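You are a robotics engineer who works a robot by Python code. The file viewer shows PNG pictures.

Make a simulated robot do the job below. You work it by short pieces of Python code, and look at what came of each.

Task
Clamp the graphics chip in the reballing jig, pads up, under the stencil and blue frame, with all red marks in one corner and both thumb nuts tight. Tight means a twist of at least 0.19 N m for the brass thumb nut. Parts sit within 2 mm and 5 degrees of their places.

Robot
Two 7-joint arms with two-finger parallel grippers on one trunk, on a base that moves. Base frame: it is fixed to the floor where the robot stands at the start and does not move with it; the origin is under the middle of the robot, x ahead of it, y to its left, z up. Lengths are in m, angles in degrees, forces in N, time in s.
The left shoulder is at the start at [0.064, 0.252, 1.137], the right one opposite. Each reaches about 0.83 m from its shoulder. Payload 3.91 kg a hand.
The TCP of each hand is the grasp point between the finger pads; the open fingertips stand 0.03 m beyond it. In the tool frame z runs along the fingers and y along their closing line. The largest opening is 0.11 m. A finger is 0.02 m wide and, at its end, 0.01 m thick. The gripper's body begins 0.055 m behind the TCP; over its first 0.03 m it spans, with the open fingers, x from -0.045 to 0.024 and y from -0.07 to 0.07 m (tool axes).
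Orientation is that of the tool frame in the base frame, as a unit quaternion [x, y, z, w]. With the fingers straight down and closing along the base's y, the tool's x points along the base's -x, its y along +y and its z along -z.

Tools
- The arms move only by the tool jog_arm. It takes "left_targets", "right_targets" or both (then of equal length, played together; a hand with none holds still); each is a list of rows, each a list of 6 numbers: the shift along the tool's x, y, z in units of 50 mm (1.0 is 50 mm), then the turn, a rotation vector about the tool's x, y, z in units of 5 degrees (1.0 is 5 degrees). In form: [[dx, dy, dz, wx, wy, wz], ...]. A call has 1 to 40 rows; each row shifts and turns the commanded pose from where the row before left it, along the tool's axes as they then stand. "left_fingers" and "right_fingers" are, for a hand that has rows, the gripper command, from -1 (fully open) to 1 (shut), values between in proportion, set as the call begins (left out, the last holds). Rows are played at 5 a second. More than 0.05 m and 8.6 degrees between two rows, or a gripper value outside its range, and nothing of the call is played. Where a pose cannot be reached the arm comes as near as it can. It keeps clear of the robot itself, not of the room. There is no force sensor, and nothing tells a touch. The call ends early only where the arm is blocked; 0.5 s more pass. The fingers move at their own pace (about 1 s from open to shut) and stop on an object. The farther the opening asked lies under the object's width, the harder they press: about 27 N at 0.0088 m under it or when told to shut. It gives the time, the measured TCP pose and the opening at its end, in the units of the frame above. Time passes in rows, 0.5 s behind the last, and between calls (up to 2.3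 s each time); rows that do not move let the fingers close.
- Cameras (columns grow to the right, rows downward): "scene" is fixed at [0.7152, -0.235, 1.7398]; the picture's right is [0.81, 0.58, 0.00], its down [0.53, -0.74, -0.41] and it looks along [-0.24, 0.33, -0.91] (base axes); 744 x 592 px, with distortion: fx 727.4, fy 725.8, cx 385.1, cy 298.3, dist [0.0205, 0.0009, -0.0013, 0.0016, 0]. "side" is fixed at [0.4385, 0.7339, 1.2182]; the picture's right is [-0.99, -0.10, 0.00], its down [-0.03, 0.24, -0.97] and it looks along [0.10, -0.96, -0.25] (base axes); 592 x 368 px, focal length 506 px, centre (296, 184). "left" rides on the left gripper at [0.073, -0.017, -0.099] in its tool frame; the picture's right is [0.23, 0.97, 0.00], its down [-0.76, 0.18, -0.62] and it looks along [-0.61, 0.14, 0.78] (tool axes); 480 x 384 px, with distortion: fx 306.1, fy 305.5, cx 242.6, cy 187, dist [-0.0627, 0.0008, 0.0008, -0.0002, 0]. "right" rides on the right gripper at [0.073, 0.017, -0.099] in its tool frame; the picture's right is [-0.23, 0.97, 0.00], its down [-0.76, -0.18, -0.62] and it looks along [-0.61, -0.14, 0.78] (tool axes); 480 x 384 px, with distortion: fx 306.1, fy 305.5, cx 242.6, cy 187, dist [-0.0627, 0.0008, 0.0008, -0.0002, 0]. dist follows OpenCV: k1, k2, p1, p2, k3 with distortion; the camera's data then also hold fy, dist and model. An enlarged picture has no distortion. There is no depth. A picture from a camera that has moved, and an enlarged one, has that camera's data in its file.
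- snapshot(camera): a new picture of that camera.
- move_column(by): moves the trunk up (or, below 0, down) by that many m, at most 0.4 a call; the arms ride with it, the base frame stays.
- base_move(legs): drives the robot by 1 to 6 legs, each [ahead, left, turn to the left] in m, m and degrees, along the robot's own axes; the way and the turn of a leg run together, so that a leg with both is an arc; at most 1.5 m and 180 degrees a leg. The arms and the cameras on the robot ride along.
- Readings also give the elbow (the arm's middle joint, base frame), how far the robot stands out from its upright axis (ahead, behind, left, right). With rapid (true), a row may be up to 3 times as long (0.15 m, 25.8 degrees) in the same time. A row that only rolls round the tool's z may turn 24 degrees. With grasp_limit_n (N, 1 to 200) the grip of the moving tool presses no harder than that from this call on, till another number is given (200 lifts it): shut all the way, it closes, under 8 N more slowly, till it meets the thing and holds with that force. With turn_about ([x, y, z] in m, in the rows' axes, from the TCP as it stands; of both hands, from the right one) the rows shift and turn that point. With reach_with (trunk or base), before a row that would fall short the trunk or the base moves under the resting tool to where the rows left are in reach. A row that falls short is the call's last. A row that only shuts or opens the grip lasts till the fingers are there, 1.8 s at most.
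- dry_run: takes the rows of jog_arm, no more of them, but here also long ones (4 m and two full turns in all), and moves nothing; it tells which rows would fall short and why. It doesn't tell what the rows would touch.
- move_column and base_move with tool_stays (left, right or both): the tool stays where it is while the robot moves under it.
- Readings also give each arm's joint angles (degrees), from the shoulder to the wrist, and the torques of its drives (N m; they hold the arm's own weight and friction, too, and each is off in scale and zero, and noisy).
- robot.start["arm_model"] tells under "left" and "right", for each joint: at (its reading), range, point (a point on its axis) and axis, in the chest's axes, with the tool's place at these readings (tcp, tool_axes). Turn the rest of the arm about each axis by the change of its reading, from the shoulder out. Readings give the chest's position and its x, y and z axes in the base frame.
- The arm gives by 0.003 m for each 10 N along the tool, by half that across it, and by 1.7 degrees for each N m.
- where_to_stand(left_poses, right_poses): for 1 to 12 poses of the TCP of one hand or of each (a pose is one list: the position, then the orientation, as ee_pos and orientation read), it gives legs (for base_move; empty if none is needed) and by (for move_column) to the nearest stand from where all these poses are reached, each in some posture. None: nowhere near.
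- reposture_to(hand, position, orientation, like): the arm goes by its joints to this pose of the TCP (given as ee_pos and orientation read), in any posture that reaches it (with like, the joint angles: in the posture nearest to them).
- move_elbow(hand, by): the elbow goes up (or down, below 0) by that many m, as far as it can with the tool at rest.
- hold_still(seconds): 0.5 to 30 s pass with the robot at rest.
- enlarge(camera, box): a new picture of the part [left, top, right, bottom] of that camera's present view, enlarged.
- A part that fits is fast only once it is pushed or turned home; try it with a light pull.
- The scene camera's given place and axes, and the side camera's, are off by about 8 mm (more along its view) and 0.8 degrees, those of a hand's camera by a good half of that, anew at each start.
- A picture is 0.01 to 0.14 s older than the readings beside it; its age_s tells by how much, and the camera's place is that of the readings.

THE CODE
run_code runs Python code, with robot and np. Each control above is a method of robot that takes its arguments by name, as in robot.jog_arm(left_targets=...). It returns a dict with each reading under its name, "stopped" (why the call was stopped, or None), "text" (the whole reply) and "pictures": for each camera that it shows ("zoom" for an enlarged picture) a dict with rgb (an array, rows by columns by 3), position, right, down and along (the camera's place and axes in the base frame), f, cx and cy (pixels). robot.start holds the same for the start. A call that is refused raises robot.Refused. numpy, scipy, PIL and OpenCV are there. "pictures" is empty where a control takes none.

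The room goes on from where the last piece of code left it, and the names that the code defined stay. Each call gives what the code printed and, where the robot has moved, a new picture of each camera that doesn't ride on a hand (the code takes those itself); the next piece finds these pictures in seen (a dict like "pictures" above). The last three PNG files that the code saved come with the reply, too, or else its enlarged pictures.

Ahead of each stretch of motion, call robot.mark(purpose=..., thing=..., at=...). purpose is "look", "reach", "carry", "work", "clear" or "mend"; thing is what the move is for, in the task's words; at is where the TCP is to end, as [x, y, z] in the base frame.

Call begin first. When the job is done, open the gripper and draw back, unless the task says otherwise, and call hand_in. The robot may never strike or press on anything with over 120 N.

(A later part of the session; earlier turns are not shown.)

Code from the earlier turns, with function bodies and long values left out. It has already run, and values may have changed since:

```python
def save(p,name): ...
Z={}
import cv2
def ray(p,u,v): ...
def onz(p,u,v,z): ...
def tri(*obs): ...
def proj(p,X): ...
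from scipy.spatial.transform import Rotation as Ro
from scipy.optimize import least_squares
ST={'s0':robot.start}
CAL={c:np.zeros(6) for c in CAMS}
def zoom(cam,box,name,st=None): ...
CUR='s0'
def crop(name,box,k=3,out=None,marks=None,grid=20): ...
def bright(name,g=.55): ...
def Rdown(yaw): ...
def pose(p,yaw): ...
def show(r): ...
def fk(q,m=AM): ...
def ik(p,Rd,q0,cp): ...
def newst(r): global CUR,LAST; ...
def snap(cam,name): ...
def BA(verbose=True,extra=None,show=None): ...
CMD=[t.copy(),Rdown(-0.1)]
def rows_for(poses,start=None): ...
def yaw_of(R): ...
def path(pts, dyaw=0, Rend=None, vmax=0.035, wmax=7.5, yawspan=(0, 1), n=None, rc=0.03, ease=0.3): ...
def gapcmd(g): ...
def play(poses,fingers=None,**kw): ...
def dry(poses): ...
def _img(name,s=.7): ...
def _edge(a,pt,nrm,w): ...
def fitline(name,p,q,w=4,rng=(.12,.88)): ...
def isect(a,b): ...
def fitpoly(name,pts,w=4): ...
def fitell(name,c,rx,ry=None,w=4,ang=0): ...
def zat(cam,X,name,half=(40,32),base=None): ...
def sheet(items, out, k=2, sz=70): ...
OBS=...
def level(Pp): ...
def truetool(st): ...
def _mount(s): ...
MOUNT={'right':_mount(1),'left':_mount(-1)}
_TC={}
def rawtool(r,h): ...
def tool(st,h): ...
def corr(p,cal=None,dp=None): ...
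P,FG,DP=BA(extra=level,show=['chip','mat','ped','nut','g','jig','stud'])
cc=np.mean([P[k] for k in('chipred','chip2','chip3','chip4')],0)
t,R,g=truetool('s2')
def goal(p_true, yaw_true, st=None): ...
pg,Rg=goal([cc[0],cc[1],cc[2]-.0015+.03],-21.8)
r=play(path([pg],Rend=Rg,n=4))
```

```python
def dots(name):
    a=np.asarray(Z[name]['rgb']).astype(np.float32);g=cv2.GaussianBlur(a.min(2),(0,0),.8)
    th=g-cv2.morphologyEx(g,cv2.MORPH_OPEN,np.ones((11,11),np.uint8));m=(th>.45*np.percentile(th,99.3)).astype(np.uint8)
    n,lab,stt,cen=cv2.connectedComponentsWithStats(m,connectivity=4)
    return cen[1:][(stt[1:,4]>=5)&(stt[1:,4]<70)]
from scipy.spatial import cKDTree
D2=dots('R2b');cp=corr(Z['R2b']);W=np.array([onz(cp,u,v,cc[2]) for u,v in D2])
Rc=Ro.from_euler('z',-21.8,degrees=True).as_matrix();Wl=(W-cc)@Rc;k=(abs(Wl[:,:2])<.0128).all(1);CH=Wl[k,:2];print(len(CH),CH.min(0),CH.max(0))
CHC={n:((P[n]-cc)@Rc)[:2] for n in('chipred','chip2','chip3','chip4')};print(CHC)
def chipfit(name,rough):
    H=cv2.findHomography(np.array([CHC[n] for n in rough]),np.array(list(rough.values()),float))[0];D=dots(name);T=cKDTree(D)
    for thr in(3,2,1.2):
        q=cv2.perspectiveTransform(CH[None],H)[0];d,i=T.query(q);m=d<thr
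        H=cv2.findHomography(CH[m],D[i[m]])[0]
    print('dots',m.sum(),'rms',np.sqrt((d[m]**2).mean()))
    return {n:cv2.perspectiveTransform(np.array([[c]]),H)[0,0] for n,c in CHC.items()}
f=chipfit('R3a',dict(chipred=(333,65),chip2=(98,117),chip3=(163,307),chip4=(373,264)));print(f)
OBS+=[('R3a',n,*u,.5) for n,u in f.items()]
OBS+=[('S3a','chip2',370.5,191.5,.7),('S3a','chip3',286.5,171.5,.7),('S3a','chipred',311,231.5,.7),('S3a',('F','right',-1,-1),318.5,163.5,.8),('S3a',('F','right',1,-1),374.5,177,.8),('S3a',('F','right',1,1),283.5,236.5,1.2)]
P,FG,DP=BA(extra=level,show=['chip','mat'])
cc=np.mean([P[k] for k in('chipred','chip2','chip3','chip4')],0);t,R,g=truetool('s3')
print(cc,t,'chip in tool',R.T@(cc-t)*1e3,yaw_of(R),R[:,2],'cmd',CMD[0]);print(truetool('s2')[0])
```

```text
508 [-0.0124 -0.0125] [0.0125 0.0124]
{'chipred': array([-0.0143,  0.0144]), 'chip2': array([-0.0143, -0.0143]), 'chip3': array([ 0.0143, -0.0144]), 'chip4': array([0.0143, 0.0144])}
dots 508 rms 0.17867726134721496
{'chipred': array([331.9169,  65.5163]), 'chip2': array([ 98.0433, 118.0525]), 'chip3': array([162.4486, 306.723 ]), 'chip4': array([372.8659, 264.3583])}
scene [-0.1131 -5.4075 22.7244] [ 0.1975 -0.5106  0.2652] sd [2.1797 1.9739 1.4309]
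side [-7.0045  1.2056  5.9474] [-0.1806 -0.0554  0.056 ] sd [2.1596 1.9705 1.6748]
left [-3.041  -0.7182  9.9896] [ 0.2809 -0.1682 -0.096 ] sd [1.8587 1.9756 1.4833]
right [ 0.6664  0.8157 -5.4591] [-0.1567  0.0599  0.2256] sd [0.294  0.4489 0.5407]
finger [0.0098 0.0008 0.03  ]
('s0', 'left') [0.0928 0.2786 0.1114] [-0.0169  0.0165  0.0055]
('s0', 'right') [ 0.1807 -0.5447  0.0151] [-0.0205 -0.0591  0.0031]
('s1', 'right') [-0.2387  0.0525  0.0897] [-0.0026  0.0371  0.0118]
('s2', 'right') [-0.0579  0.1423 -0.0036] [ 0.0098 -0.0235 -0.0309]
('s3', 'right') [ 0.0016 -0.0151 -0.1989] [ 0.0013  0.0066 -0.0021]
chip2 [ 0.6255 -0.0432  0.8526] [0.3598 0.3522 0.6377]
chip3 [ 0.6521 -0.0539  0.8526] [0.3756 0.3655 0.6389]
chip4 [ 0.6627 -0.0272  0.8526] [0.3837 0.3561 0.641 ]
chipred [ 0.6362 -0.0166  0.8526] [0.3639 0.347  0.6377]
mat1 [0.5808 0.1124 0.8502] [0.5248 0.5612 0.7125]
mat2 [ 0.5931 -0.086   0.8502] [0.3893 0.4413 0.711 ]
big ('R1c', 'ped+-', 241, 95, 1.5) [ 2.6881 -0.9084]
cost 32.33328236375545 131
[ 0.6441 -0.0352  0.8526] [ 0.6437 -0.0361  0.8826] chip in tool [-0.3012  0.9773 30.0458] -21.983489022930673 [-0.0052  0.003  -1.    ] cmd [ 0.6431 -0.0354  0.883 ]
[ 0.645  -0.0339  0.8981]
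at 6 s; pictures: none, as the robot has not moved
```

```python
r=play([(CMD[0]+[0.0003,0.0005,-.0018],CMD[1])])
snap('right','R4')
zat('right',cc,'R4a',half=(60,48),base='R3')
zat('side',cc+[0,0,.005],'S4a',half=(49,30.5),base='sd0');bright('S4a');crop('S4aB',[180,100,420,260],4)
def shift(a,b,box,s=25):
    # subpixel shift of the patch box of picture a in picture b
    l,t,r_,b_=box;A=np.asarray(Z[a]['rgb']).astype(np.float32)[t:b_,l:r_];B=np.asarray(Z[b]['rgb']).astype(np.float32)
    l0,t0=max(l-s,0),max(t-s,0);m=cv2.matchTemplate(B[t0:b_+s,l0:r_+s],A,cv2.TM_CCOEFF_NORMED);y,x=np.unravel_index(m.argmax(),m.shape)
    f=lambda a,b,c:.5*(a-c)/(a-2*b+c)
    return np.array([x+f(*m[y,x-1:x+2])+l0-l,y+f(*m[y-1:y+2,x])+t0-t]),m.max()
print(shift('S3a','S4a',[308,30,405,125]),shift('S3a','S4a',[180,60,285,130]))
```

```text
s4 t 6.6 rows 1 stopped None pos [ 0.6446 -0.0371  0.8804] err mm [ 1.2428 -2.1648 -0.8454] rot [-0.06  0.24 -0.18] yaw -22.0 gap 0.042
  q [112.0, 35.5, -93.8, 101.1, -95.1, 84.2, -92.2] tq [15.03, -1.88, 9.17, 1.13, -0.08, 0.16, 0.16] chest [0.1898, 0.119, 1.1422]
(array([-3.155,  3.873]), np.float32(0.99365556)) (array([-3.7961, -1.6032]), np.float32(0.9869288))
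at 7 s; pictures: scene, side, R4a.png, S4a.png, S4aB_c.png
```

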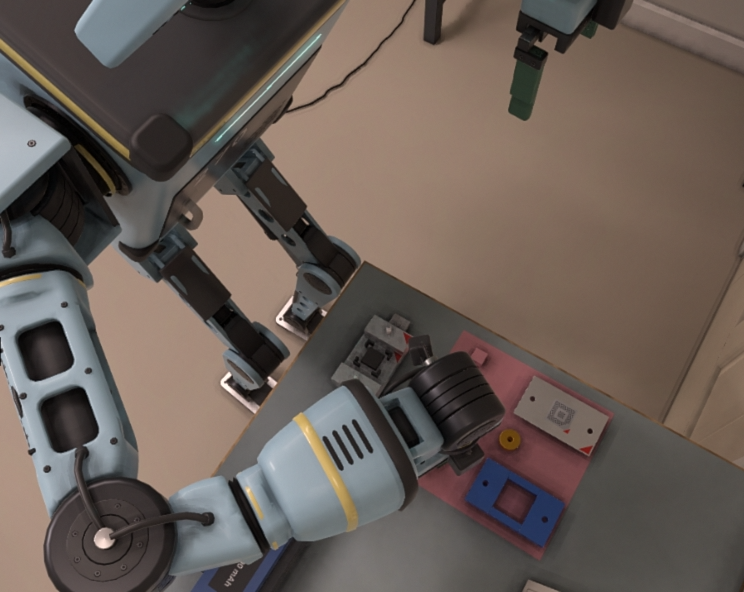

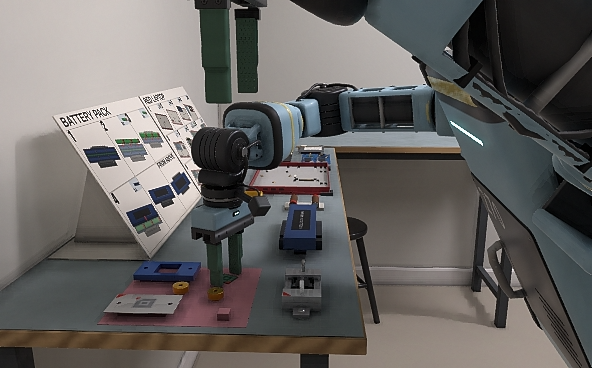

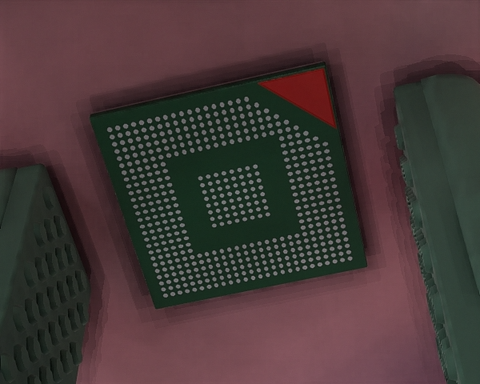

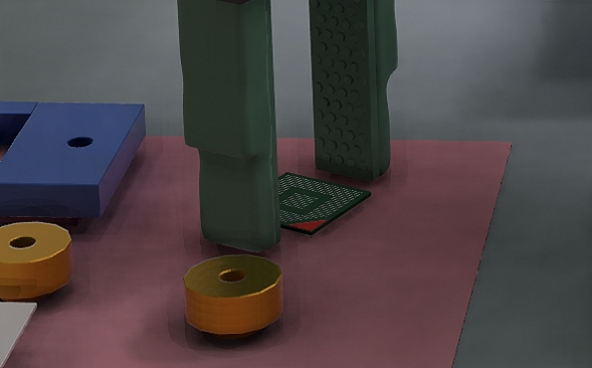

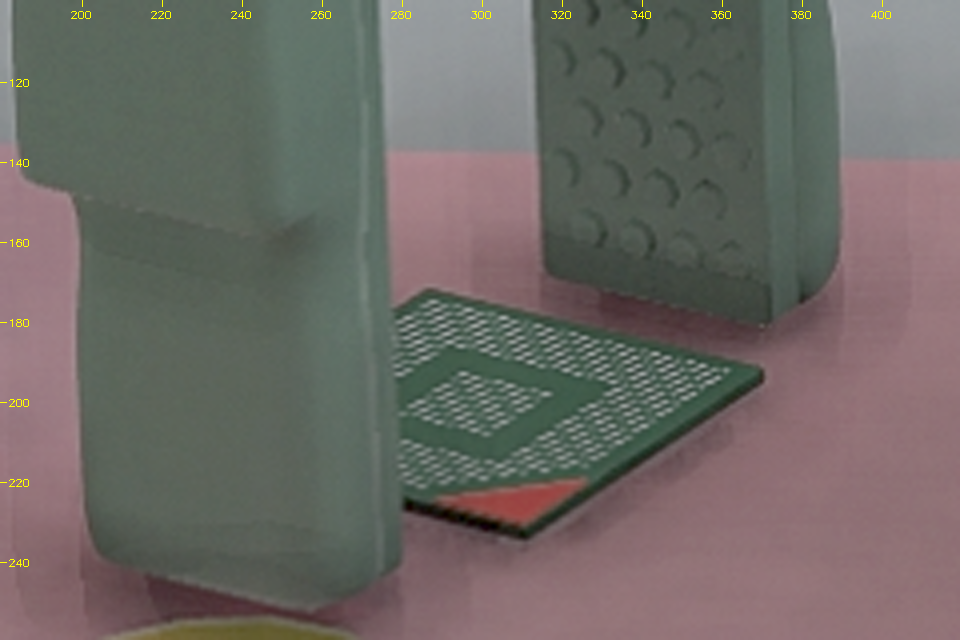

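```python
f=chipfit('R4a',dict(chipred=(325,66),chip2=(90,119),chip3=(156,308),chip4=(367,266)));print(f)
OBS+=[('R4a',n,*u,.5) for n,u in f.items()]
OBS+=[('S4a',('F','right',-1,-1),318.5-3.15,163.5+4,.8),('S4a',('F','right',1,-1),374.5-3.15,177+4,.8),('S4a',('F','right',1,1),283.5-3.6,236.5+4.3,1.2)]
P,FG,DP=BA(extra=level,show=['chip','mat'])
cc=np.mean([P[k] for k in('chipred','chip2','chip3','chip4')],0)
for s in('s3','s4'):
    t,R,g=truetool(s);print(cc,t,'chip in tool',R.T@(cc-t)*1e3,yaw_of(R),R[:,2])
```

```text
dots 508 rms 0.1719866874504267
{'chipred': array([324.7847,  65.9826]), 'chip2': array([ 89.5241, 118.9395]), 'chip3': array([155.2769, 308.6686]), 'chip4': array([366.8433, 266.0927])}
scene [ 0.1762 -5.4025 22.6523] [ 0.1937 -0.5393  0.2818] sd [2.159  1.9583 1.4205]
side [-7.0095  1.2817  5.7864] [-0.1903 -0.0458  0.0351] sd [2.1136 1.9342 1.6454]
left [-3.0273 -0.8646 10.0107] [ 0.2979 -0.1702 -0.0921] sd [1.8556 1.9831 1.4837]
right [ 0.7358  0.9257 -5.464 ] [-0.1182  0.0359  0.2126] sd [0.2852 0.4412 0.5319]
finger [0.0097 0.0008 0.03  ]
('s0', 'left') [0.101  0.2788 0.1037] [-0.0168  0.0172  0.0055]
('s0', 'right') [ 0.1341 -0.5918  0.0196] [-0.0231 -0.0556  0.0034]
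('s1', 'right') [-0.2453  0.0382  0.0628] [-0.004   0.04    0.0104]
('s2', 'right') [-0.2     0.046  -0.3059] [ 0.0096 -0.0226 -0.0333]
('s3', 'right') [-0.1451 -0.1225 -0.5298] [ 0.0034  0.0062 -0.0078]
('s4', 'right') [0.3433 0.2527 0.7349] [-0.0063 -0.0049  0.0076]
chip2 [ 0.6254 -0.0434  0.8522] [0.3101 0.3021 0.6244]
chip3 [ 0.652  -0.054   0.8522] [0.3237 0.3143 0.6256]
chip4 [ 0.6626 -0.0273  0.8522] [0.3315 0.3047 0.6277]
chipred [ 0.6361 -0.0167  0.8522] [0.3134 0.2966 0.6244]
mat1 [0.5806 0.1124 0.8499] [0.4934 0.5273 0.6999]
mat2 [ 0.5929 -0.0862  0.8499] [0.3466 0.402  0.6986]
big ('R1c', 'ped+-', 241, 95, 1.5) [ 2.6694 -0.8781]
cost 34.694173966057946 138
[ 0.644  -0.0353  0.8522] [ 0.6435 -0.0362  0.8823] chip in tool [-0.323   0.9706 30.0789] -21.989182497179616 [-0.0052  0.0031 -1.    ]
[ 0.644  -0.0353  0.8522] [ 0.6444 -0.0357  0.8812] chip in tool [ 0.3137  0.1963 28.9858] -22.014823265375174 [-0.005   0.0033 -1.    ]
at 7 s; pictures: none, as the robot has not moved
```

```python
r=play([(CMD[0]+[-0.0001,0.0,-.0008],CMD[1])])
snap('right','R5');zat('right',cc,'R5a',half=(60,48),base='R3');zat('side',cc+[0,0,.005],'S5a',half=(49,30.5),base='sd0')
sh,_=shift('S4a','S5a',[308,30,405,125]);print('finger shift px',sh)
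f=chipfit('R5a',dict(chipred=(325,66),chip2=(89,120),chip3=(155,310),chip4=(367,267)));print(f)
if sh[1]>0.8:
    r=play([(CMD[0],CMD[1])],1.0,grasp_limit_n=6)
    snap('right','R6');zat('right',cc,'R6a',half=(60,48),base='R3');zat('side',cc+[0,0,.005],'S6a',half=(49,30.5),base='sd0');bright('S6a');crop('S6aB',[180,100,420,260],4)
```

```text
s5 t 7.0 rows 1 stopped None pos [ 0.6439 -0.0368  0.8812] err mm [ 0.6428 -1.8648  0.7546] rot [-0.06  0.24 -0.18] yaw -22.0 gap 0.042
  q [111.9, 35.6, -93.8, 101.3, -95.3, 84.1, -92.2] tq [15.11, -1.06, 8.87, 1.64, -0.12, 0.2, 0.23] chest [0.1897, 0.119, 1.1422]
finger shift px [2.9586 2.1876]
dots 423 rms 0.19110255469261853
{'chipred': array([321.722 ,  65.7633]), 'chip2': array([ 85.0861, 118.9783]), 'chip3': array([151.6402, 309.6998]), 'chip4': array([364.2674, 266.9182])}
s6 t 8.4 rows 1 stopped None pos [ 0.6439 -0.0368  0.8812] err mm [ 0.6428 -1.8648  0.7546] rot [-0.17  0.26 -0.18] yaw -22.0 gap 0.0285
  q [111.9, 35.6, -93.8, 101.3, -95.3, 84.1, -92.2] tq [15.3, -1.54, 9.15, 1.34, -0.14, 0.13, 0.19] chest [0.1898, 0.119, 1.1422]
at 8 s; pictures: scene, side, R6a.png, S6a.png, S6aB_c.png
```

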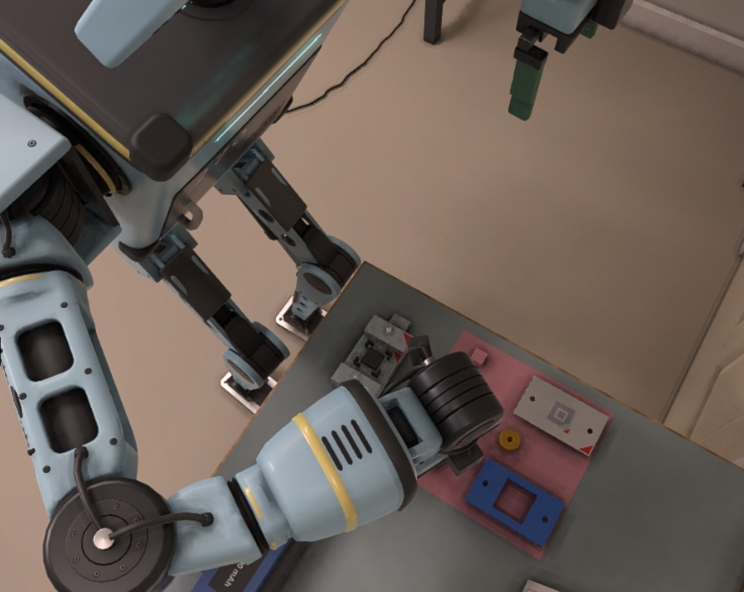

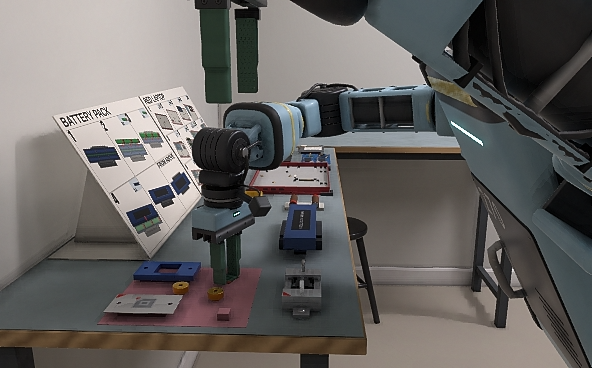

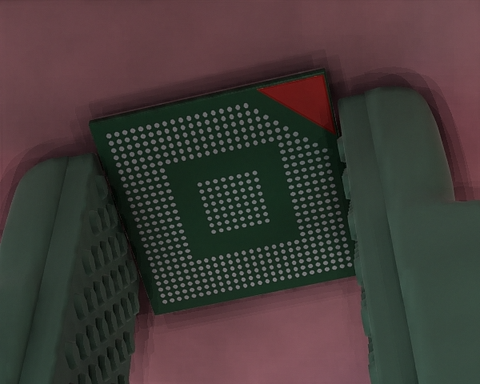

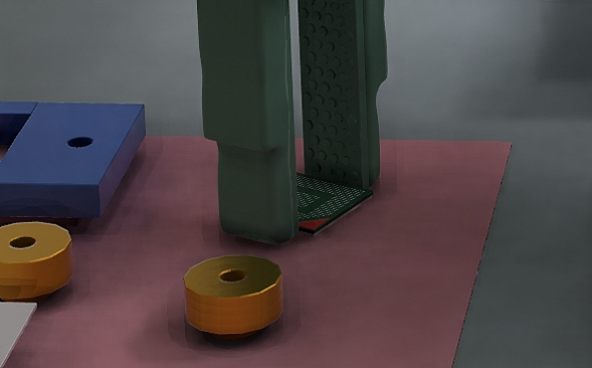

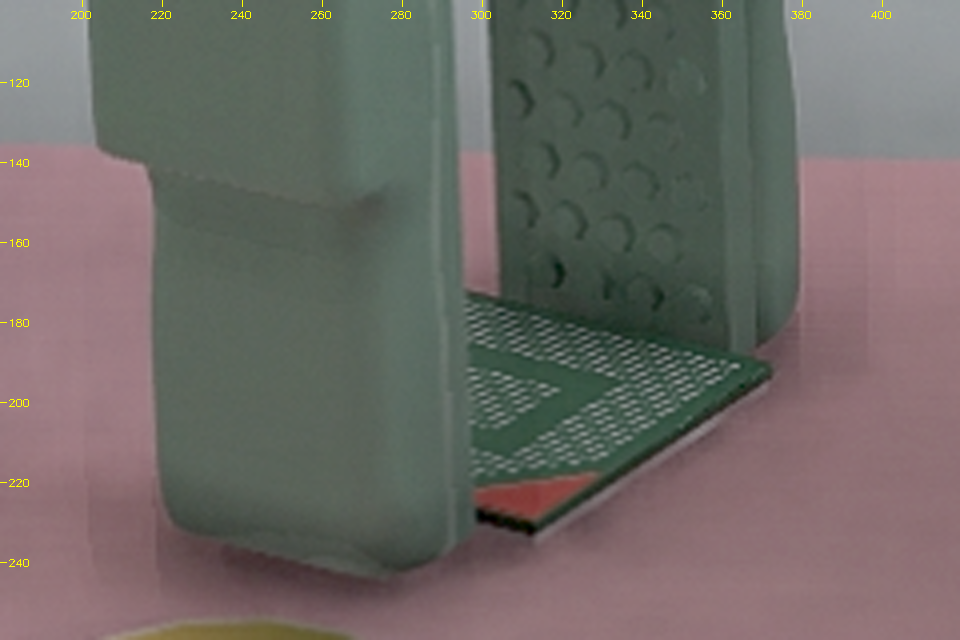

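```python
def cam_in_tool():
    c=CAL['right'];R=MOUNT['right'][1];return MOUNT['right'][0]+R@c[:3],R@Ro.from_rotvec(c[3:]).as_matrix()
def toolcam(name):
    p=Z[name];pos,R=cam_in_tool();q={k:v for k,v in p.items() if k!='rgb'};q.update(position=pos,right=R[:,0],down=R[:,1],along=R[:,2]);return q
def chip_in_tool(name,f):
    q=toolcam(name)
    def pts(x): return {n:x[:3]+Ro.from_rotvec(x[3:]).apply(np.diag([-1.,1,-1])@np.r_[c,0]) for n,c in CHC.items()}
    def res(x): return np.r_[np.concatenate([(proj(q,X)-f[n])/.2 for n,X in pts(x).items()]),x[3:5]/np.radians(1)]
    s=least_squares(res,[0,0,.029,0,0,0],x_scale=.001);print(name,'chip in tool',s.x[:3]*1e3,np.degrees(s.x[3:]),'cost',s.cost);return s.x
chip_in_tool('R5a',f)
f6=chipfit('R6a',dict(chipred=(325,72),chip2=(89,125),chip3=(155,315),chip4=(367,273)));x6=chip_in_tool('R6a',f6)
JC=np.mean([P[k] for k in('ped++','ped+-','ped-+','ped--')],0);print(JC)
robot.mark(purpose="carry",thing="graphics chip",at=[0.512,0.009,0.903])
pp=path([CMD[0]+[0,0,.06],[JC[0],JC[1],0.95],[JC[0],JC[1],0.918]],dyaw=-64.4,yawspan=(.12,.88),vmax=.025,rc=.03)
print(len(pp))
r=play(pp)
snap('right','R7');zat('side',JC+[0,0,.008],'S7a',half=(49,30.5),base='sd0')
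zoom('right',[170,60,330,188],'R7a')
```

```text
R5a chip in tool [ 0.9423 -0.0874 27.9236] [ 0.0974 -0.2235 -0.1776] cost 0.056897963132346775
dots 508 rms 0.17218864089753957
R6a chip in tool [ 0.0246  0.0558 27.9691] [ 0.0775 -0.3839 -0.1884] cost 0.08113654069364083
[0.5119 0.0086 0.8711]
15
s7 t 11.8 rows 15 stopped None pos [0.5121 0.0099 0.9198] err mm [0.1501 1.255  1.8   ] rot [ 0.16 -0.14 -0.18] yaw -86.4 gap 0.0001
  q [112.4, 34.9, -91.4, 127.4, -95.3, 88.8, -1.2] tq [12.47, -2.13, 8.28, 1.48, -0.19, 0.06, 0.19] chest [0.1882, 0.119, 1.1486]
at 12 s; pictures: scene, side, R7.png, S7a.png, R7a.png
```

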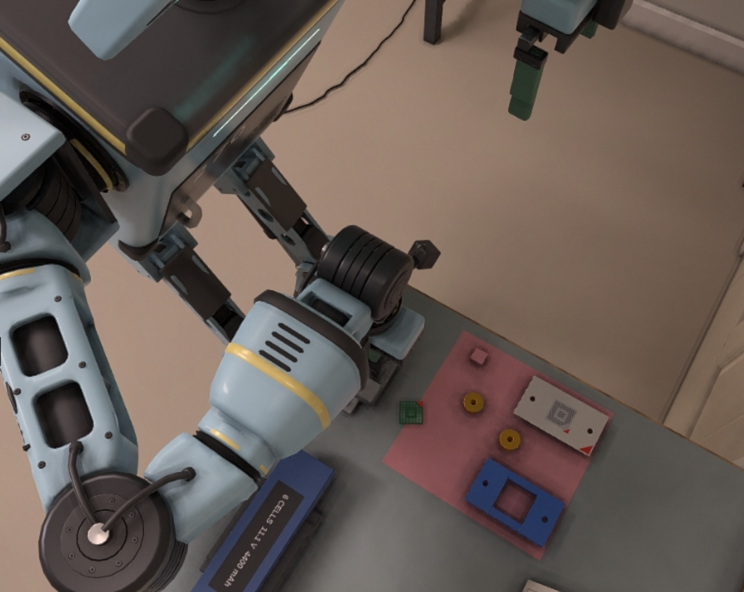

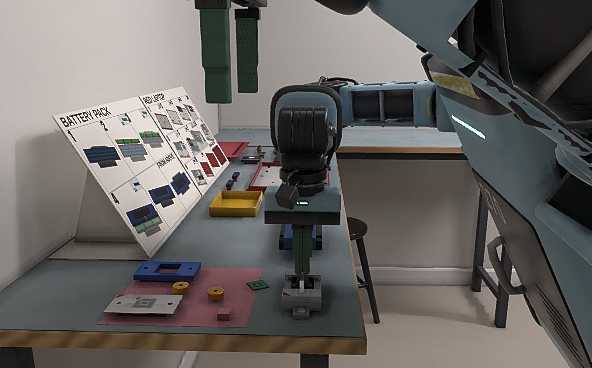

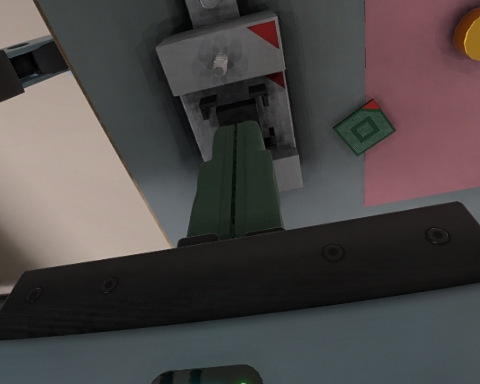

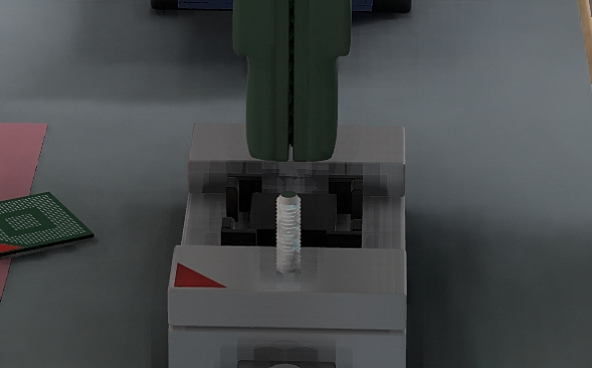

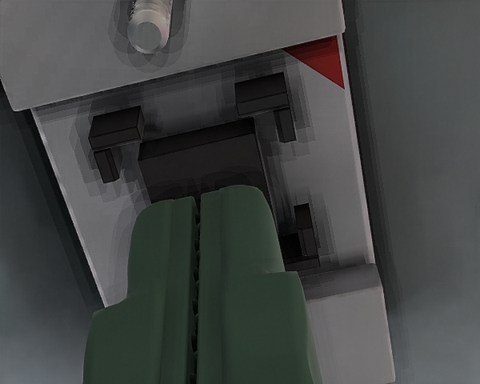

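```python
zoom('right',[325,96,405,160],'R7b')
zoom('side',[232,268,284,300],'S7b')
zoom('scene',[380,385,442,435],'C7b')
```

```text
at 12 s; pictures: R7b.png, S7b.png, C7b.png
```

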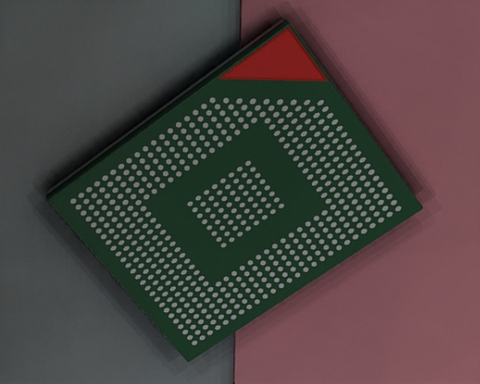

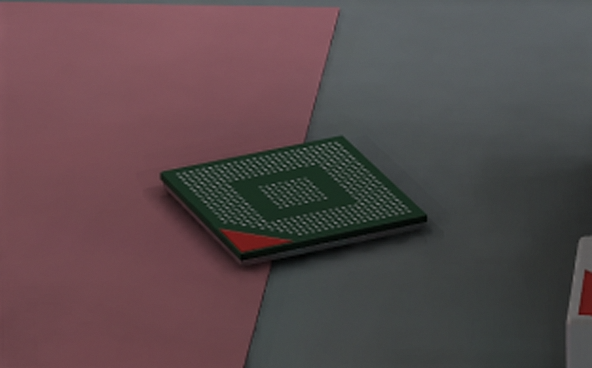

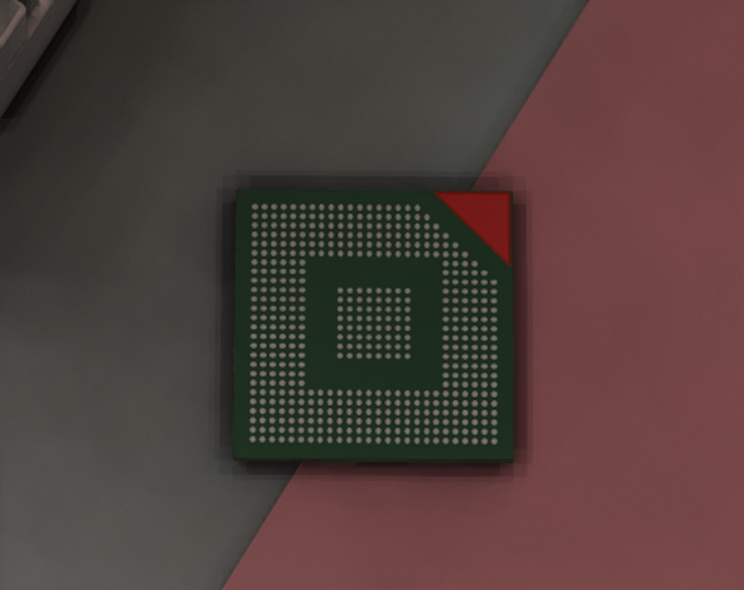

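```python
for pic,rough,s in[('R7b',dict(chipred=(291,24),chip2=(47,201),chip3=(189,361),chip4=(423,208)),.5),('C7b',dict(chipred=(512,191),chip2=(237,189),chip3=(233,458),chip4=(513,460)),.7)]:
    f=chipfit(pic,rough);print(f);OBS+=[(pic,'b'+n,*u,s) for n,u in f.items()]
OBS+=[('S7b','bchipred',242,254,1.2),('S7b','bchip2',427,214,1.2),('S7b','bchip3',343,135,1.2),('S7b','bchip4',160,171,1.2)]
zoom('right',[195,76,275,140],'R7c');bright('R7c',.45);crop('R7cB',[0,0,480,384],2)
zoom('right',[145,5,305,133],'R7d');bright('R7d',.6);crop('R7dB',[0,0,480,384],2)
bright('S7a',.5);crop('S7aB',[160,110,420,310],4)
```

```text
dots 508 rms 0.16841616486031835
{'chipred': array([289.2165,  24.2329]), 'chip2': array([ 48.3471, 200.352 ]), 'chip3': array([188.0393, 361.7084]), 'chip4': array([422.72  , 207.5498])}
dots 508 rms 0.17106385877384492
{'chipred': array([511.5217, 190.8706]), 'chip2': array([236.5224, 189.0037]), 'chip3': array([233.8401, 455.8309]), 'chip4': array([513.0339, 457.7417])}
at 12 s; pictures: R7d.png, R7dB_c.png, S7aB_c.png
```

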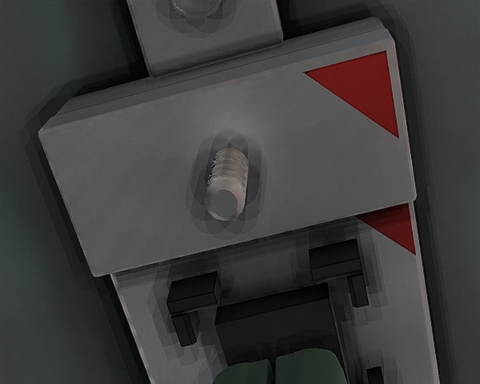

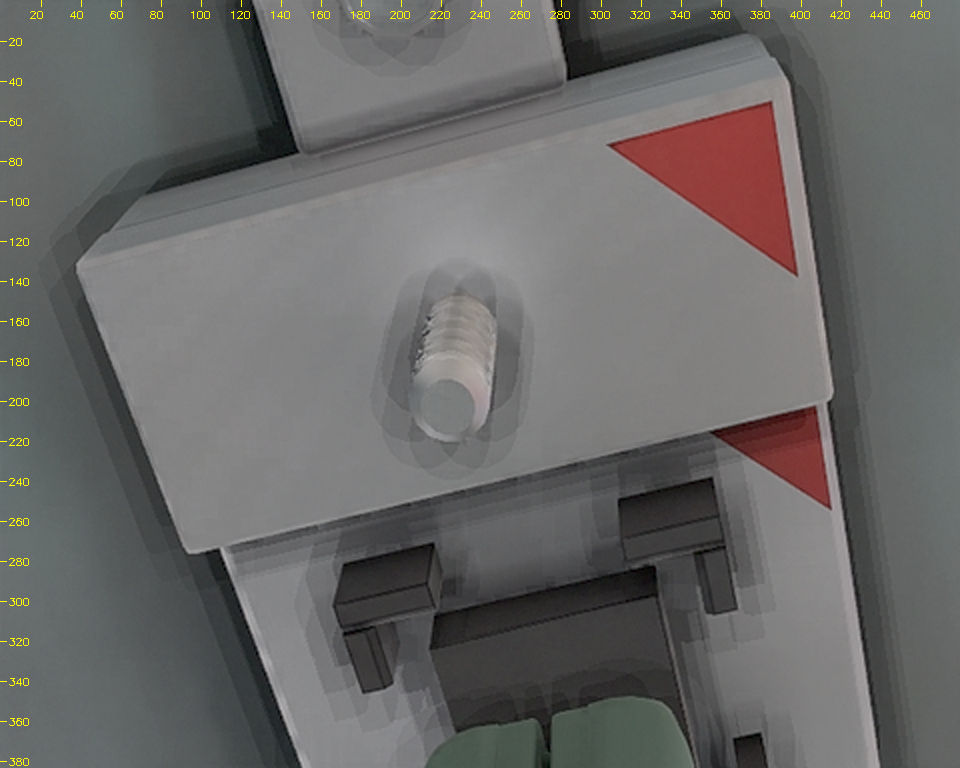

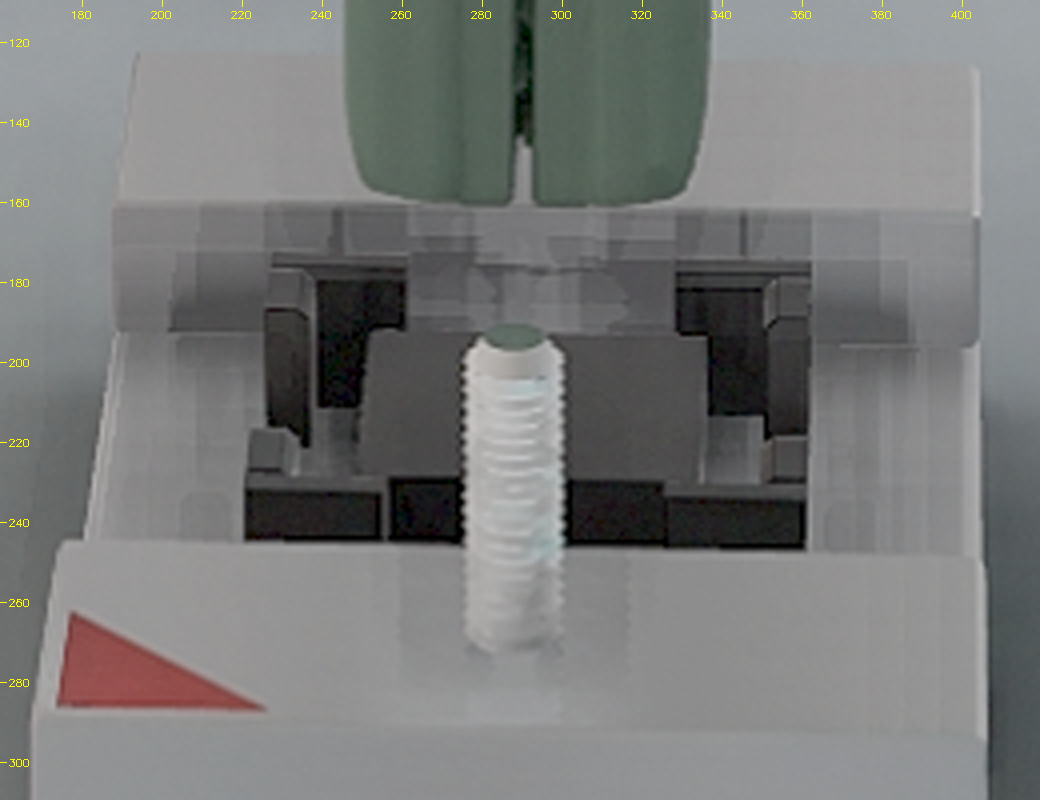

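```python
for pic,pts,s,w in[('R7d',[(385.5,50),(303.5,71.5),(398.5,137.5)],.5,3),('S7a',[(173.5,286),(227,287),(177,262)],.7,2.5),('jig',[(553,182),(510,155),(527,222)],.5,3),('R1c',[(446,89),(440,41),(403,103)],.6,3)]:
    c=fitpoly(pic,pts,w);print(pic,c.round(1).tolist());OBS+=[(pic,n,*u,s) for n,u in zip(('tA','tB','tC'),c)]
e=fitell('R7d',(223.5,202),14,13,w=2);print(e)
e2=fitell('seatC',(265,396.5),10.5,9.5,w=2);print(e2)
e3=fitell('jig',(440,131),8.5,8,w=2);print(e3)
OBS=[o for o in OBS if not(o[0] in('jig','sjig') and o[1]=='studL') and not (o[0]=='R1c' and o[1]=='ped+-')]
OBS+=[('R7d','studL',*e[0],.7),('S7a','studL',288,193.5,.7),('seatC','studR',*e2[0],.7),('jig','studL',*e3[0],.7),
('R7d','g++',359,256,.8),('R7d','g-+',167,301,.8),('R7d','ped-+',215.5,324,.8),('R7d','ped++',328.5,296.5,.8),('R7d','jigc_red',393,42,1.5),('R7d','jigc_2',39.5,133.5,1.5)]
GR=[['chipred','chip2','chip3','chip4'],['ped++','ped+-','ped-+','ped--'],['g++','g+-','g-+','g--'],['jigc_red','jigc_2','jigc_3','jigc_4','tA','tB','tC'],['mat1','mat2'],['nut1','nut2'],['frh1','frh2'],['sth1','sth2'],['studL','studR']]
def level(Pp):
    r=[]
    for grp in GR:
        z=np.array([Pp[k][2] for k in grp]);r+=list((z-z.mean())/.0001)
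    return r
P,FG,DP=BA(extra=level,show=['chip','bchip','mat','ped','g','t','stud'])
def chippose(pre):
    Q=np.array([P[pre+k] for k in('chipred','chip2','chip3','chip4')]);d=(Q[2]-Q[1])+(Q[3]-Q[0]);e=(Q[0]-Q[1])+(Q[3]-Q[2])
    return Q.mean(0),(np.degrees(np.arctan2(d[1],d[0]))+np.degrees(np.arctan2(e[1],e[0]))-90)/2,np.linalg.norm(d)/2,np.linalg.norm(e)/2
print(chippose('b'),truetool('s7'),CMD[0])
```

```text
R7d [[385.6, 49.8], [302.3, 71.7], [398.9, 138.5]]
S7a [[173.5, 286.4], [226.4, 286.9], [177.0, 262.0]]
jig [[552.9, 180.5], [509.5, 155.8], [526.6, 220.9]]
R1c [[445.5, 88.7], [440.2, 40.2], [403.3, 103.2]]
(array([223.5251, 202.9987]), 13.333450317382812, 14.110221862792969, 142.1563262939453)
(array([264.6134, 396.5634]), 9.448248863220215, 9.949728965759277, 79.700439453125)
(array([438.9819, 130.9707]), 7.270051002502441, 7.8159050941467285, 91.87098693847656)
scene [-0.3475 -4.8925 22.7556] [ 0.232 -0.489  0.352] sd [1.9959 1.7452 1.3304]
side [-5.2137  3.3354  5.6919] [-0.0741 -0.1466  0.1647] sd [1.614  1.6313 1.5153]
left [-2.5649 -0.521  10.1281] [ 0.3347 -0.2202 -0.0654] sd [1.7771 1.9331 1.4219]
right [ 0.7615  1.0311 -5.4076] [-0.0786  0.0265  0.2001] sd [0.2565 0.4155 0.5148]
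finger [0.0097 0.0008 0.03  ]
('s0', 'left') [0.2113 0.3569 0.0875] [-0.0177  0.0177  0.0051]
('s0', 'right') [ 0.0984 -0.4292  0.0796] [-0.0024 -0.0569 -0.0093]
('s1', 'right') [-0.1221  0.067   0.0824] [ 0.0049  0.023  -0.0048]
('s2', 'right') [-0.1749  0.0886 -0.3571] [ 0.0117 -0.0355 -0.0427]
('s3', 'right') [-0.1171 -0.0733 -0.583 ] [-0.0013  0.002  -0.0065]
('s4', 'right') [0.3707 0.302  0.6811] [-0.0111 -0.0091  0.0089]
('s7', 'right') [-0.2599 -0.3667  0.0597] [0.0279 0.0462 0.0399]
bchip2 [ 0.5675 -0.0127  0.8515] [0.2693 0.2953 0.6125]
bchip3 [ 0.5837 -0.0363  0.8519] [0.2711 0.2958 0.6103]
bchip4 [ 0.6074 -0.02    0.8526] [0.2761 0.2916 0.61  ]
bchipred [0.5912 0.0035 0.8521] [0.2748 0.29   0.6118]
chip2 [ 0.6255 -0.0433  0.8522] [0.2763 0.2798 0.6099]
chip3 [ 0.652  -0.054   0.8522] [0.2934 0.2941 0.6122]
chip4 [ 0.6626 -0.0272  0.8522] [0.3007 0.286  0.6147]
chipred [ 0.6361 -0.0166  0.8521] [0.2795 0.2754 0.6102]
g++ [0.5284 0.0278 0.8729] [0.2927 0.3171 0.631 ]
g+- [ 0.5302 -0.0069  0.873 ] [0.3271 0.3567 0.6355]
g-+ [0.4932 0.0255 0.8729] [0.3064 0.3382 0.6322]
g-- [ 0.4953 -0.0099  0.8729] [0.3116 0.3399 0.6352]
mat1 [0.5806 0.1126 0.8497] [0.4478 0.468  0.6811]
mat2 [ 0.5929 -0.0862  0.8497] [0.3143 0.3758 0.6809]
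ped++ [0.522  0.0204 0.8707] [0.296  0.3238 0.6322]
ped+- [ 0.5234 -0.0011  0.8707] [0.3038 0.3294 0.6311]
ped-+ [0.5005 0.0189 0.8708] [0.3081 0.338  0.6317]
ped-- [ 0.5018 -0.0024  0.8708] [0.3075 0.3392 0.6323]
studL [0.5095 0.0467 0.8932] [0.297  0.3198 0.6446]
studR [ 0.5141 -0.029   0.8932] [0.2835 0.3129 0.6567]
tA [0.5363 0.0589 0.8732] [0.2935 0.3081 0.6294]
tB [0.5233 0.0581 0.8732] [0.2968 0.3141 0.6314]
tC [0.5371 0.046  0.8732] [0.2858 0.3028 0.6278]
cost 42.69528856270949 169
(array([ 0.5875, -0.0164,  0.852 ]), np.float64(-55.54263972740003), np.float64(0.02854832683387643), np.float64(0.02877963972829355)) (array([0.5121, 0.0095, 0.9196]), array([[-0.0624,  0.998 ,  0.0041],
       [ 0.998 ,  0.0624,  0.0061],
       [ 0.0058,  0.0045, -1.    ]]), 0.0001) [0.5119 0.0086 0.918 ]
at 12 s; pictures: none, as the robot has not moved
```

```python
c2,y2,_,_=chippose('b')
Q=np.array([P['b'+k] for k in('chipred','chip2','chip3','chip4')]);nz=np.cross(Q[3]-Q[1],Q[0]-Q[2]);nz/=np.linalg.norm(nz);print(nz)
def tilt(n): 
    a=np.cross([0,0,1],n);return Ro.from_rotvec(a).as_matrix()
Rg=tilt(nz)@Rdown(y2);pg=c2+nz*(.03-.0018)
robot.mark(purpose="mend",thing="graphics chip",at=[float(a) for a in pg])
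pp=path([[pg[0],pg[1],.919],pg],Rend=Rg,yawspan=(0,.75),vmax=.018,rc=.025)
r=play(pp,gapcmd(.040))
def look_chip(tag,X,rough=None):
    snap('right','R'+tag);zat('right',X,'R%sa'%tag,half=(60,48),base='R3');zat('side',X+[0,0,.005],'S%sa'%tag,half=(49,30.5),base='sd0');bright('S%sa'%tag);crop('S%saB'%tag,[180,100,420,260],4)
snap('right','R8');zoom('right',[179,103,299,199],'R8a');zat('side',c2+[0,0,.005],'S8a',half=(49,30.5),base='sd0');bright('S8a');crop('S8aB',[180,100,420,260],4)
```

```text
[-0.0285  0.0012  0.9996]
s8 t 13.8 rows 8 stopped None pos [ 0.5869 -0.0169  0.8795] err mm [ 0.2436 -0.5654 -0.7116] rot [ 0.04  0.09 -0.31] yaw -55.8 gap 0.0402
  q [111.4, 36.7, -95.1, 114.1, -98.9, 83.9, -46.2] tq [12.08, -1.85, 7.66, 0.94, -0.45, -0.01, 0.15] chest [0.1892, 0.1198, 1.1445]
at 14 s; pictures: scene, side, R8a.png, S8a.png, S8aB_c.png
```

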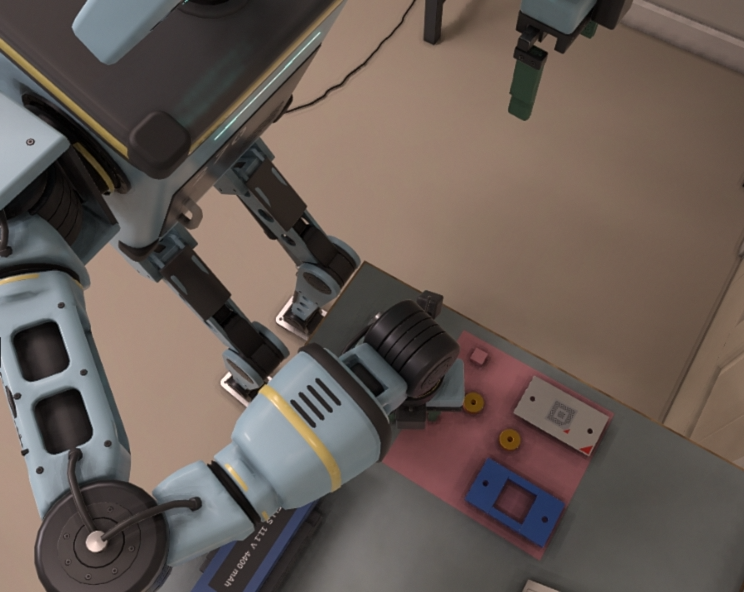

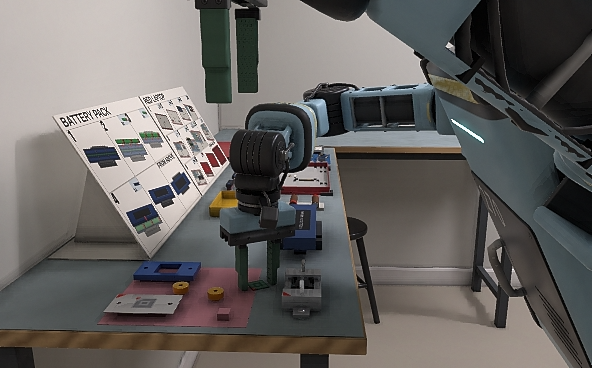

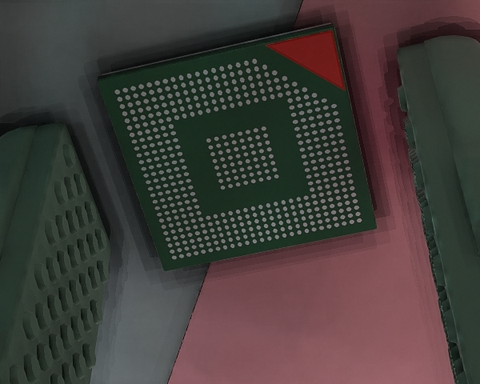

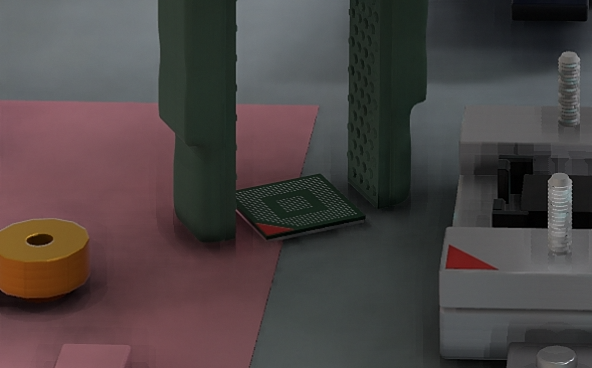

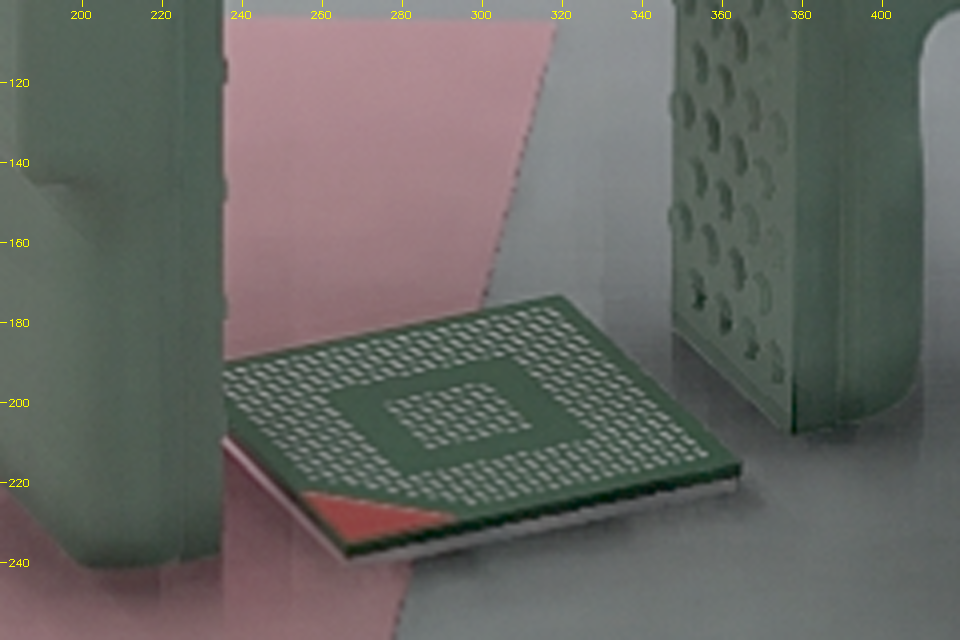

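```python
f8=chipfit('R8a',dict(chipred=(334,29),chip2=(97,81),chip3=(164,271),chip4=(376,228)));x8=chip_in_tool('R8a',f8)
x6=chip_in_tool('R6a',f6)
zoom('right',[179,103,299,199],'R8b');f8b=chipfit('R8b',f8);chip_in_tool('R8b',f8b)
```

```text
dots 508 rms 0.17742274631072438
R8a chip in tool [ 0.6133 -0.1827 28.0634] [-0.1144  0.0945 -0.3479] cost 0.0670800071256053
R6a chip in tool [-0.0006  0.0463 28.0012] [ 0.083  -0.3425 -0.1926] cost 0.0663289285845464
dots 508 rms 0.17815592150487078
R8b chip in tool [ 0.6101 -0.1834 28.0681] [-0.113   0.0944 -0.3465] cost 0.07875276788489687
at 14 s; pictures: R8b.png
```

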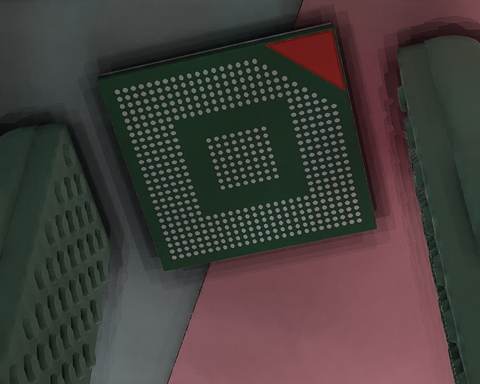

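```python
def chipcheck(tag,rough):
    zoom('right',[179,103,299,199],'R%sa'%tag);f=chipfit('R%sa'%tag,rough);x=chip_in_tool('R%sa'%tag,f);return f,x
r=play([(CMD[0]+CMD[1][:,2]*.001,CMD[1])])
f9,x9=chipcheck('9',f8)
r=play([(CMD[0],CMD[1])],1.0,grasp_limit_n=14)
zoom('right',[179,103,299,199],'R10a');zat('side',c2+[0,0,.005],'S10a',half=(49,30.5),base='sd0');bright('S10a');crop('S10aB',[180,100,420,260],4)
f10,x10=chipcheck('10',f9)
```

```text
s9 t 14.1 rows 1 stopped None pos [ 0.5867 -0.017   0.8795] err mm [ 0.0151 -0.6642  0.288 ] rot [ 0.2   0.14 -0.3 ] yaw -55.8 gap 0.0398
  q [111.4, 36.7, -95.1, 114.0, -98.9, 83.9, -46.3] tq [11.72, -0.96, 7.23, 1.91, -0.11, 0.16, 0.19] chest [0.1891, 0.1199, 1.1444]
dots 508 rms 0.17277520344815786
R9a chip in tool [ 0.6267 -0.1252 27.9517] [-0.2335  0.0651 -0.359 ] cost 0.04405560753838525
s10 t 15.1 rows 1 stopped None pos [ 0.5858 -0.0173  0.8809] err mm [-0.8849 -0.9642  1.688 ] rot [0.04 0.35 0.  ] yaw -55.5 gap 0.0283
  q [111.3, 37.0, -95.0, 114.4, -98.8, 83.9, -46.5] tq [12.52, -1.03, 8.07, 0.61, -0.93, -0.29, 0.13] chest [0.1887, 0.1199, 1.1444]
dots 508 rms 0.18150050794273515
R10a chip in tool [ 0.9682  0.0527 27.902 ] [-0.2299  0.0141 -0.2519] cost 0.0410493655893813
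at 15 s; pictures: scene, side, S10a.png, S10aB_c.png, R10a.png
```

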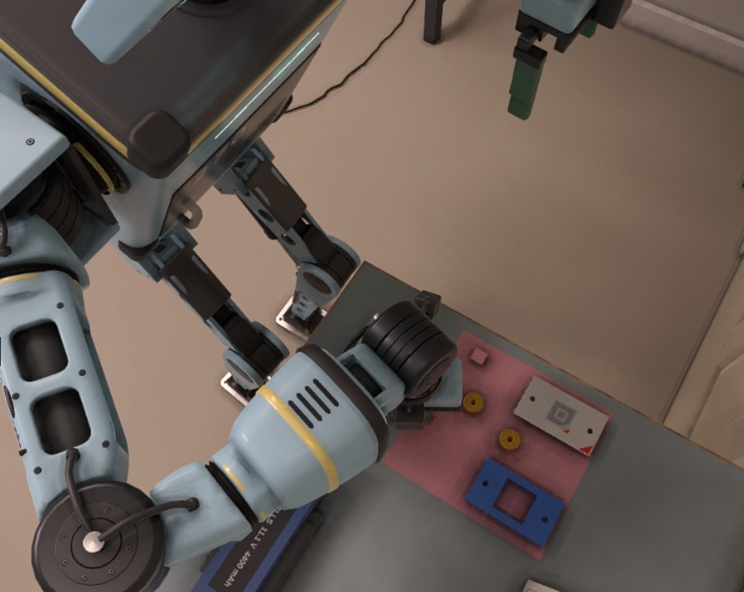

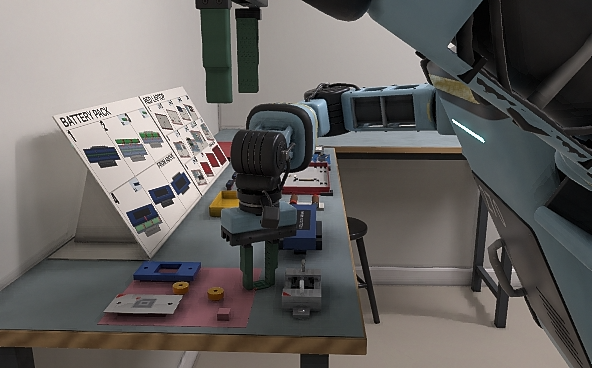

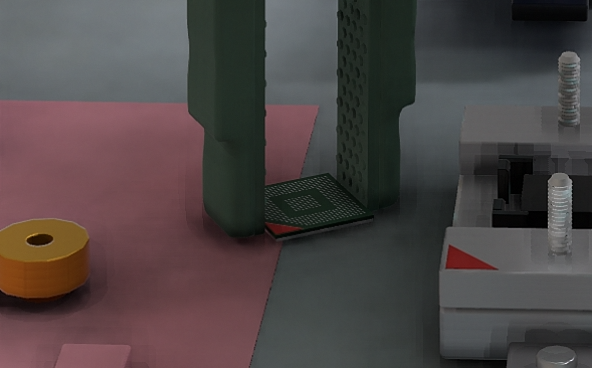

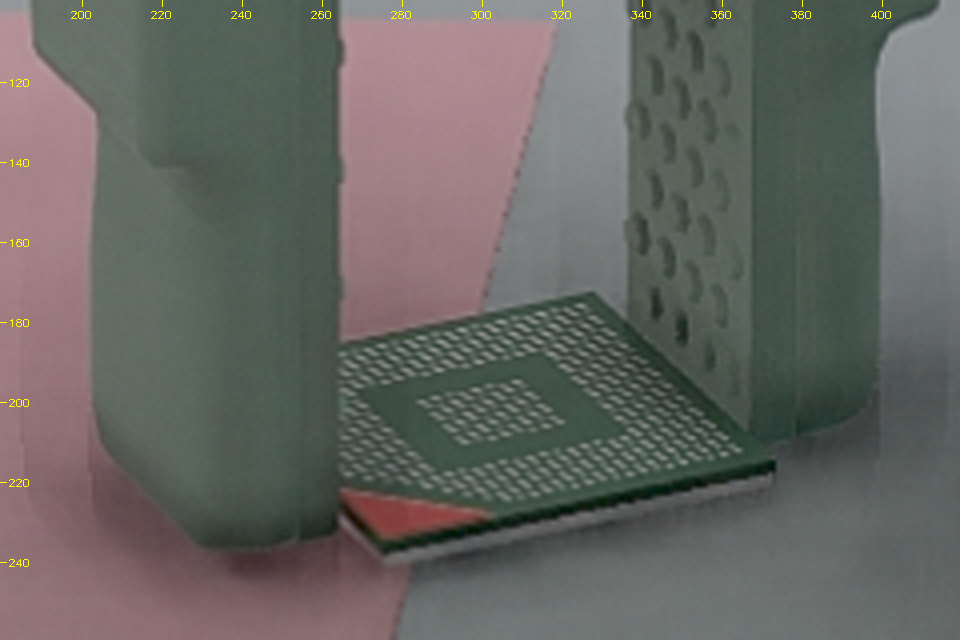

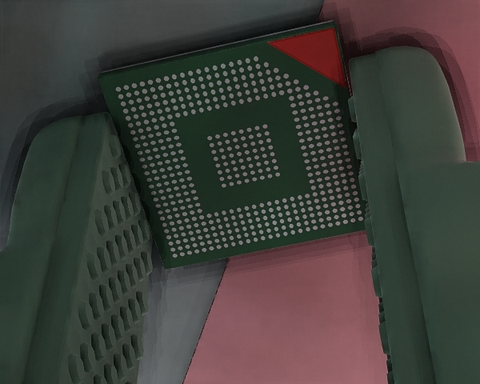

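```python
robot.mark(purpose="mend",thing="graphics chip",at=[0.587,-0.0165,0.885])
r=play([(CMD[0]+[0,0,.002],CMD[1]),(CMD[0]+[0,0,.005],CMD[1])])
f11,x11=chipcheck('11',f10)
r=robot.hold_still(seconds=0.5);newst(r);print(r['t'],r['right_finger_gap'])
zoom('right',[179,103,299,199],'R12a');zat('side',c2+[0,0,.005],'S12a',half=(49,30.5),base='sd0');bright('S12a');crop('S12aB',[180,100,420,260],4)
f12,x12=chipcheck('12',f11)
```

```text
s11 t 15.9 rows 2 stopped None pos [ 0.5869 -0.017   0.8821] err mm [ 0.2151 -0.6642 -2.112 ] rot [ 0.19 -0.11 -0.15] yaw -55.7 gap 0.0282
  q [111.5, 37.0, -94.8, 114.7, -99.0, 83.9, -46.2] tq [14.46, -1.27, 9.06, 1.69, -0.09, 0.2, 0.15] chest [0.1893, 0.1198, 1.1443]
dots 508 rms 0.18058220794442256
R11a chip in tool [ 0.9652  0.0458 27.9079] [-0.2234  0.0029 -0.25  ] cost 0.05317924354011418
16.4 0.0282
dots 508 rms 0.17956764041784506
R12a chip in tool [ 0.9657  0.0464 27.9058] [-0.2246  0.0096 -0.2498] cost 0.046030823708720144
at 16 s; pictures: scene, side, S12a.png, S12aB_c.png, R12a.png
```

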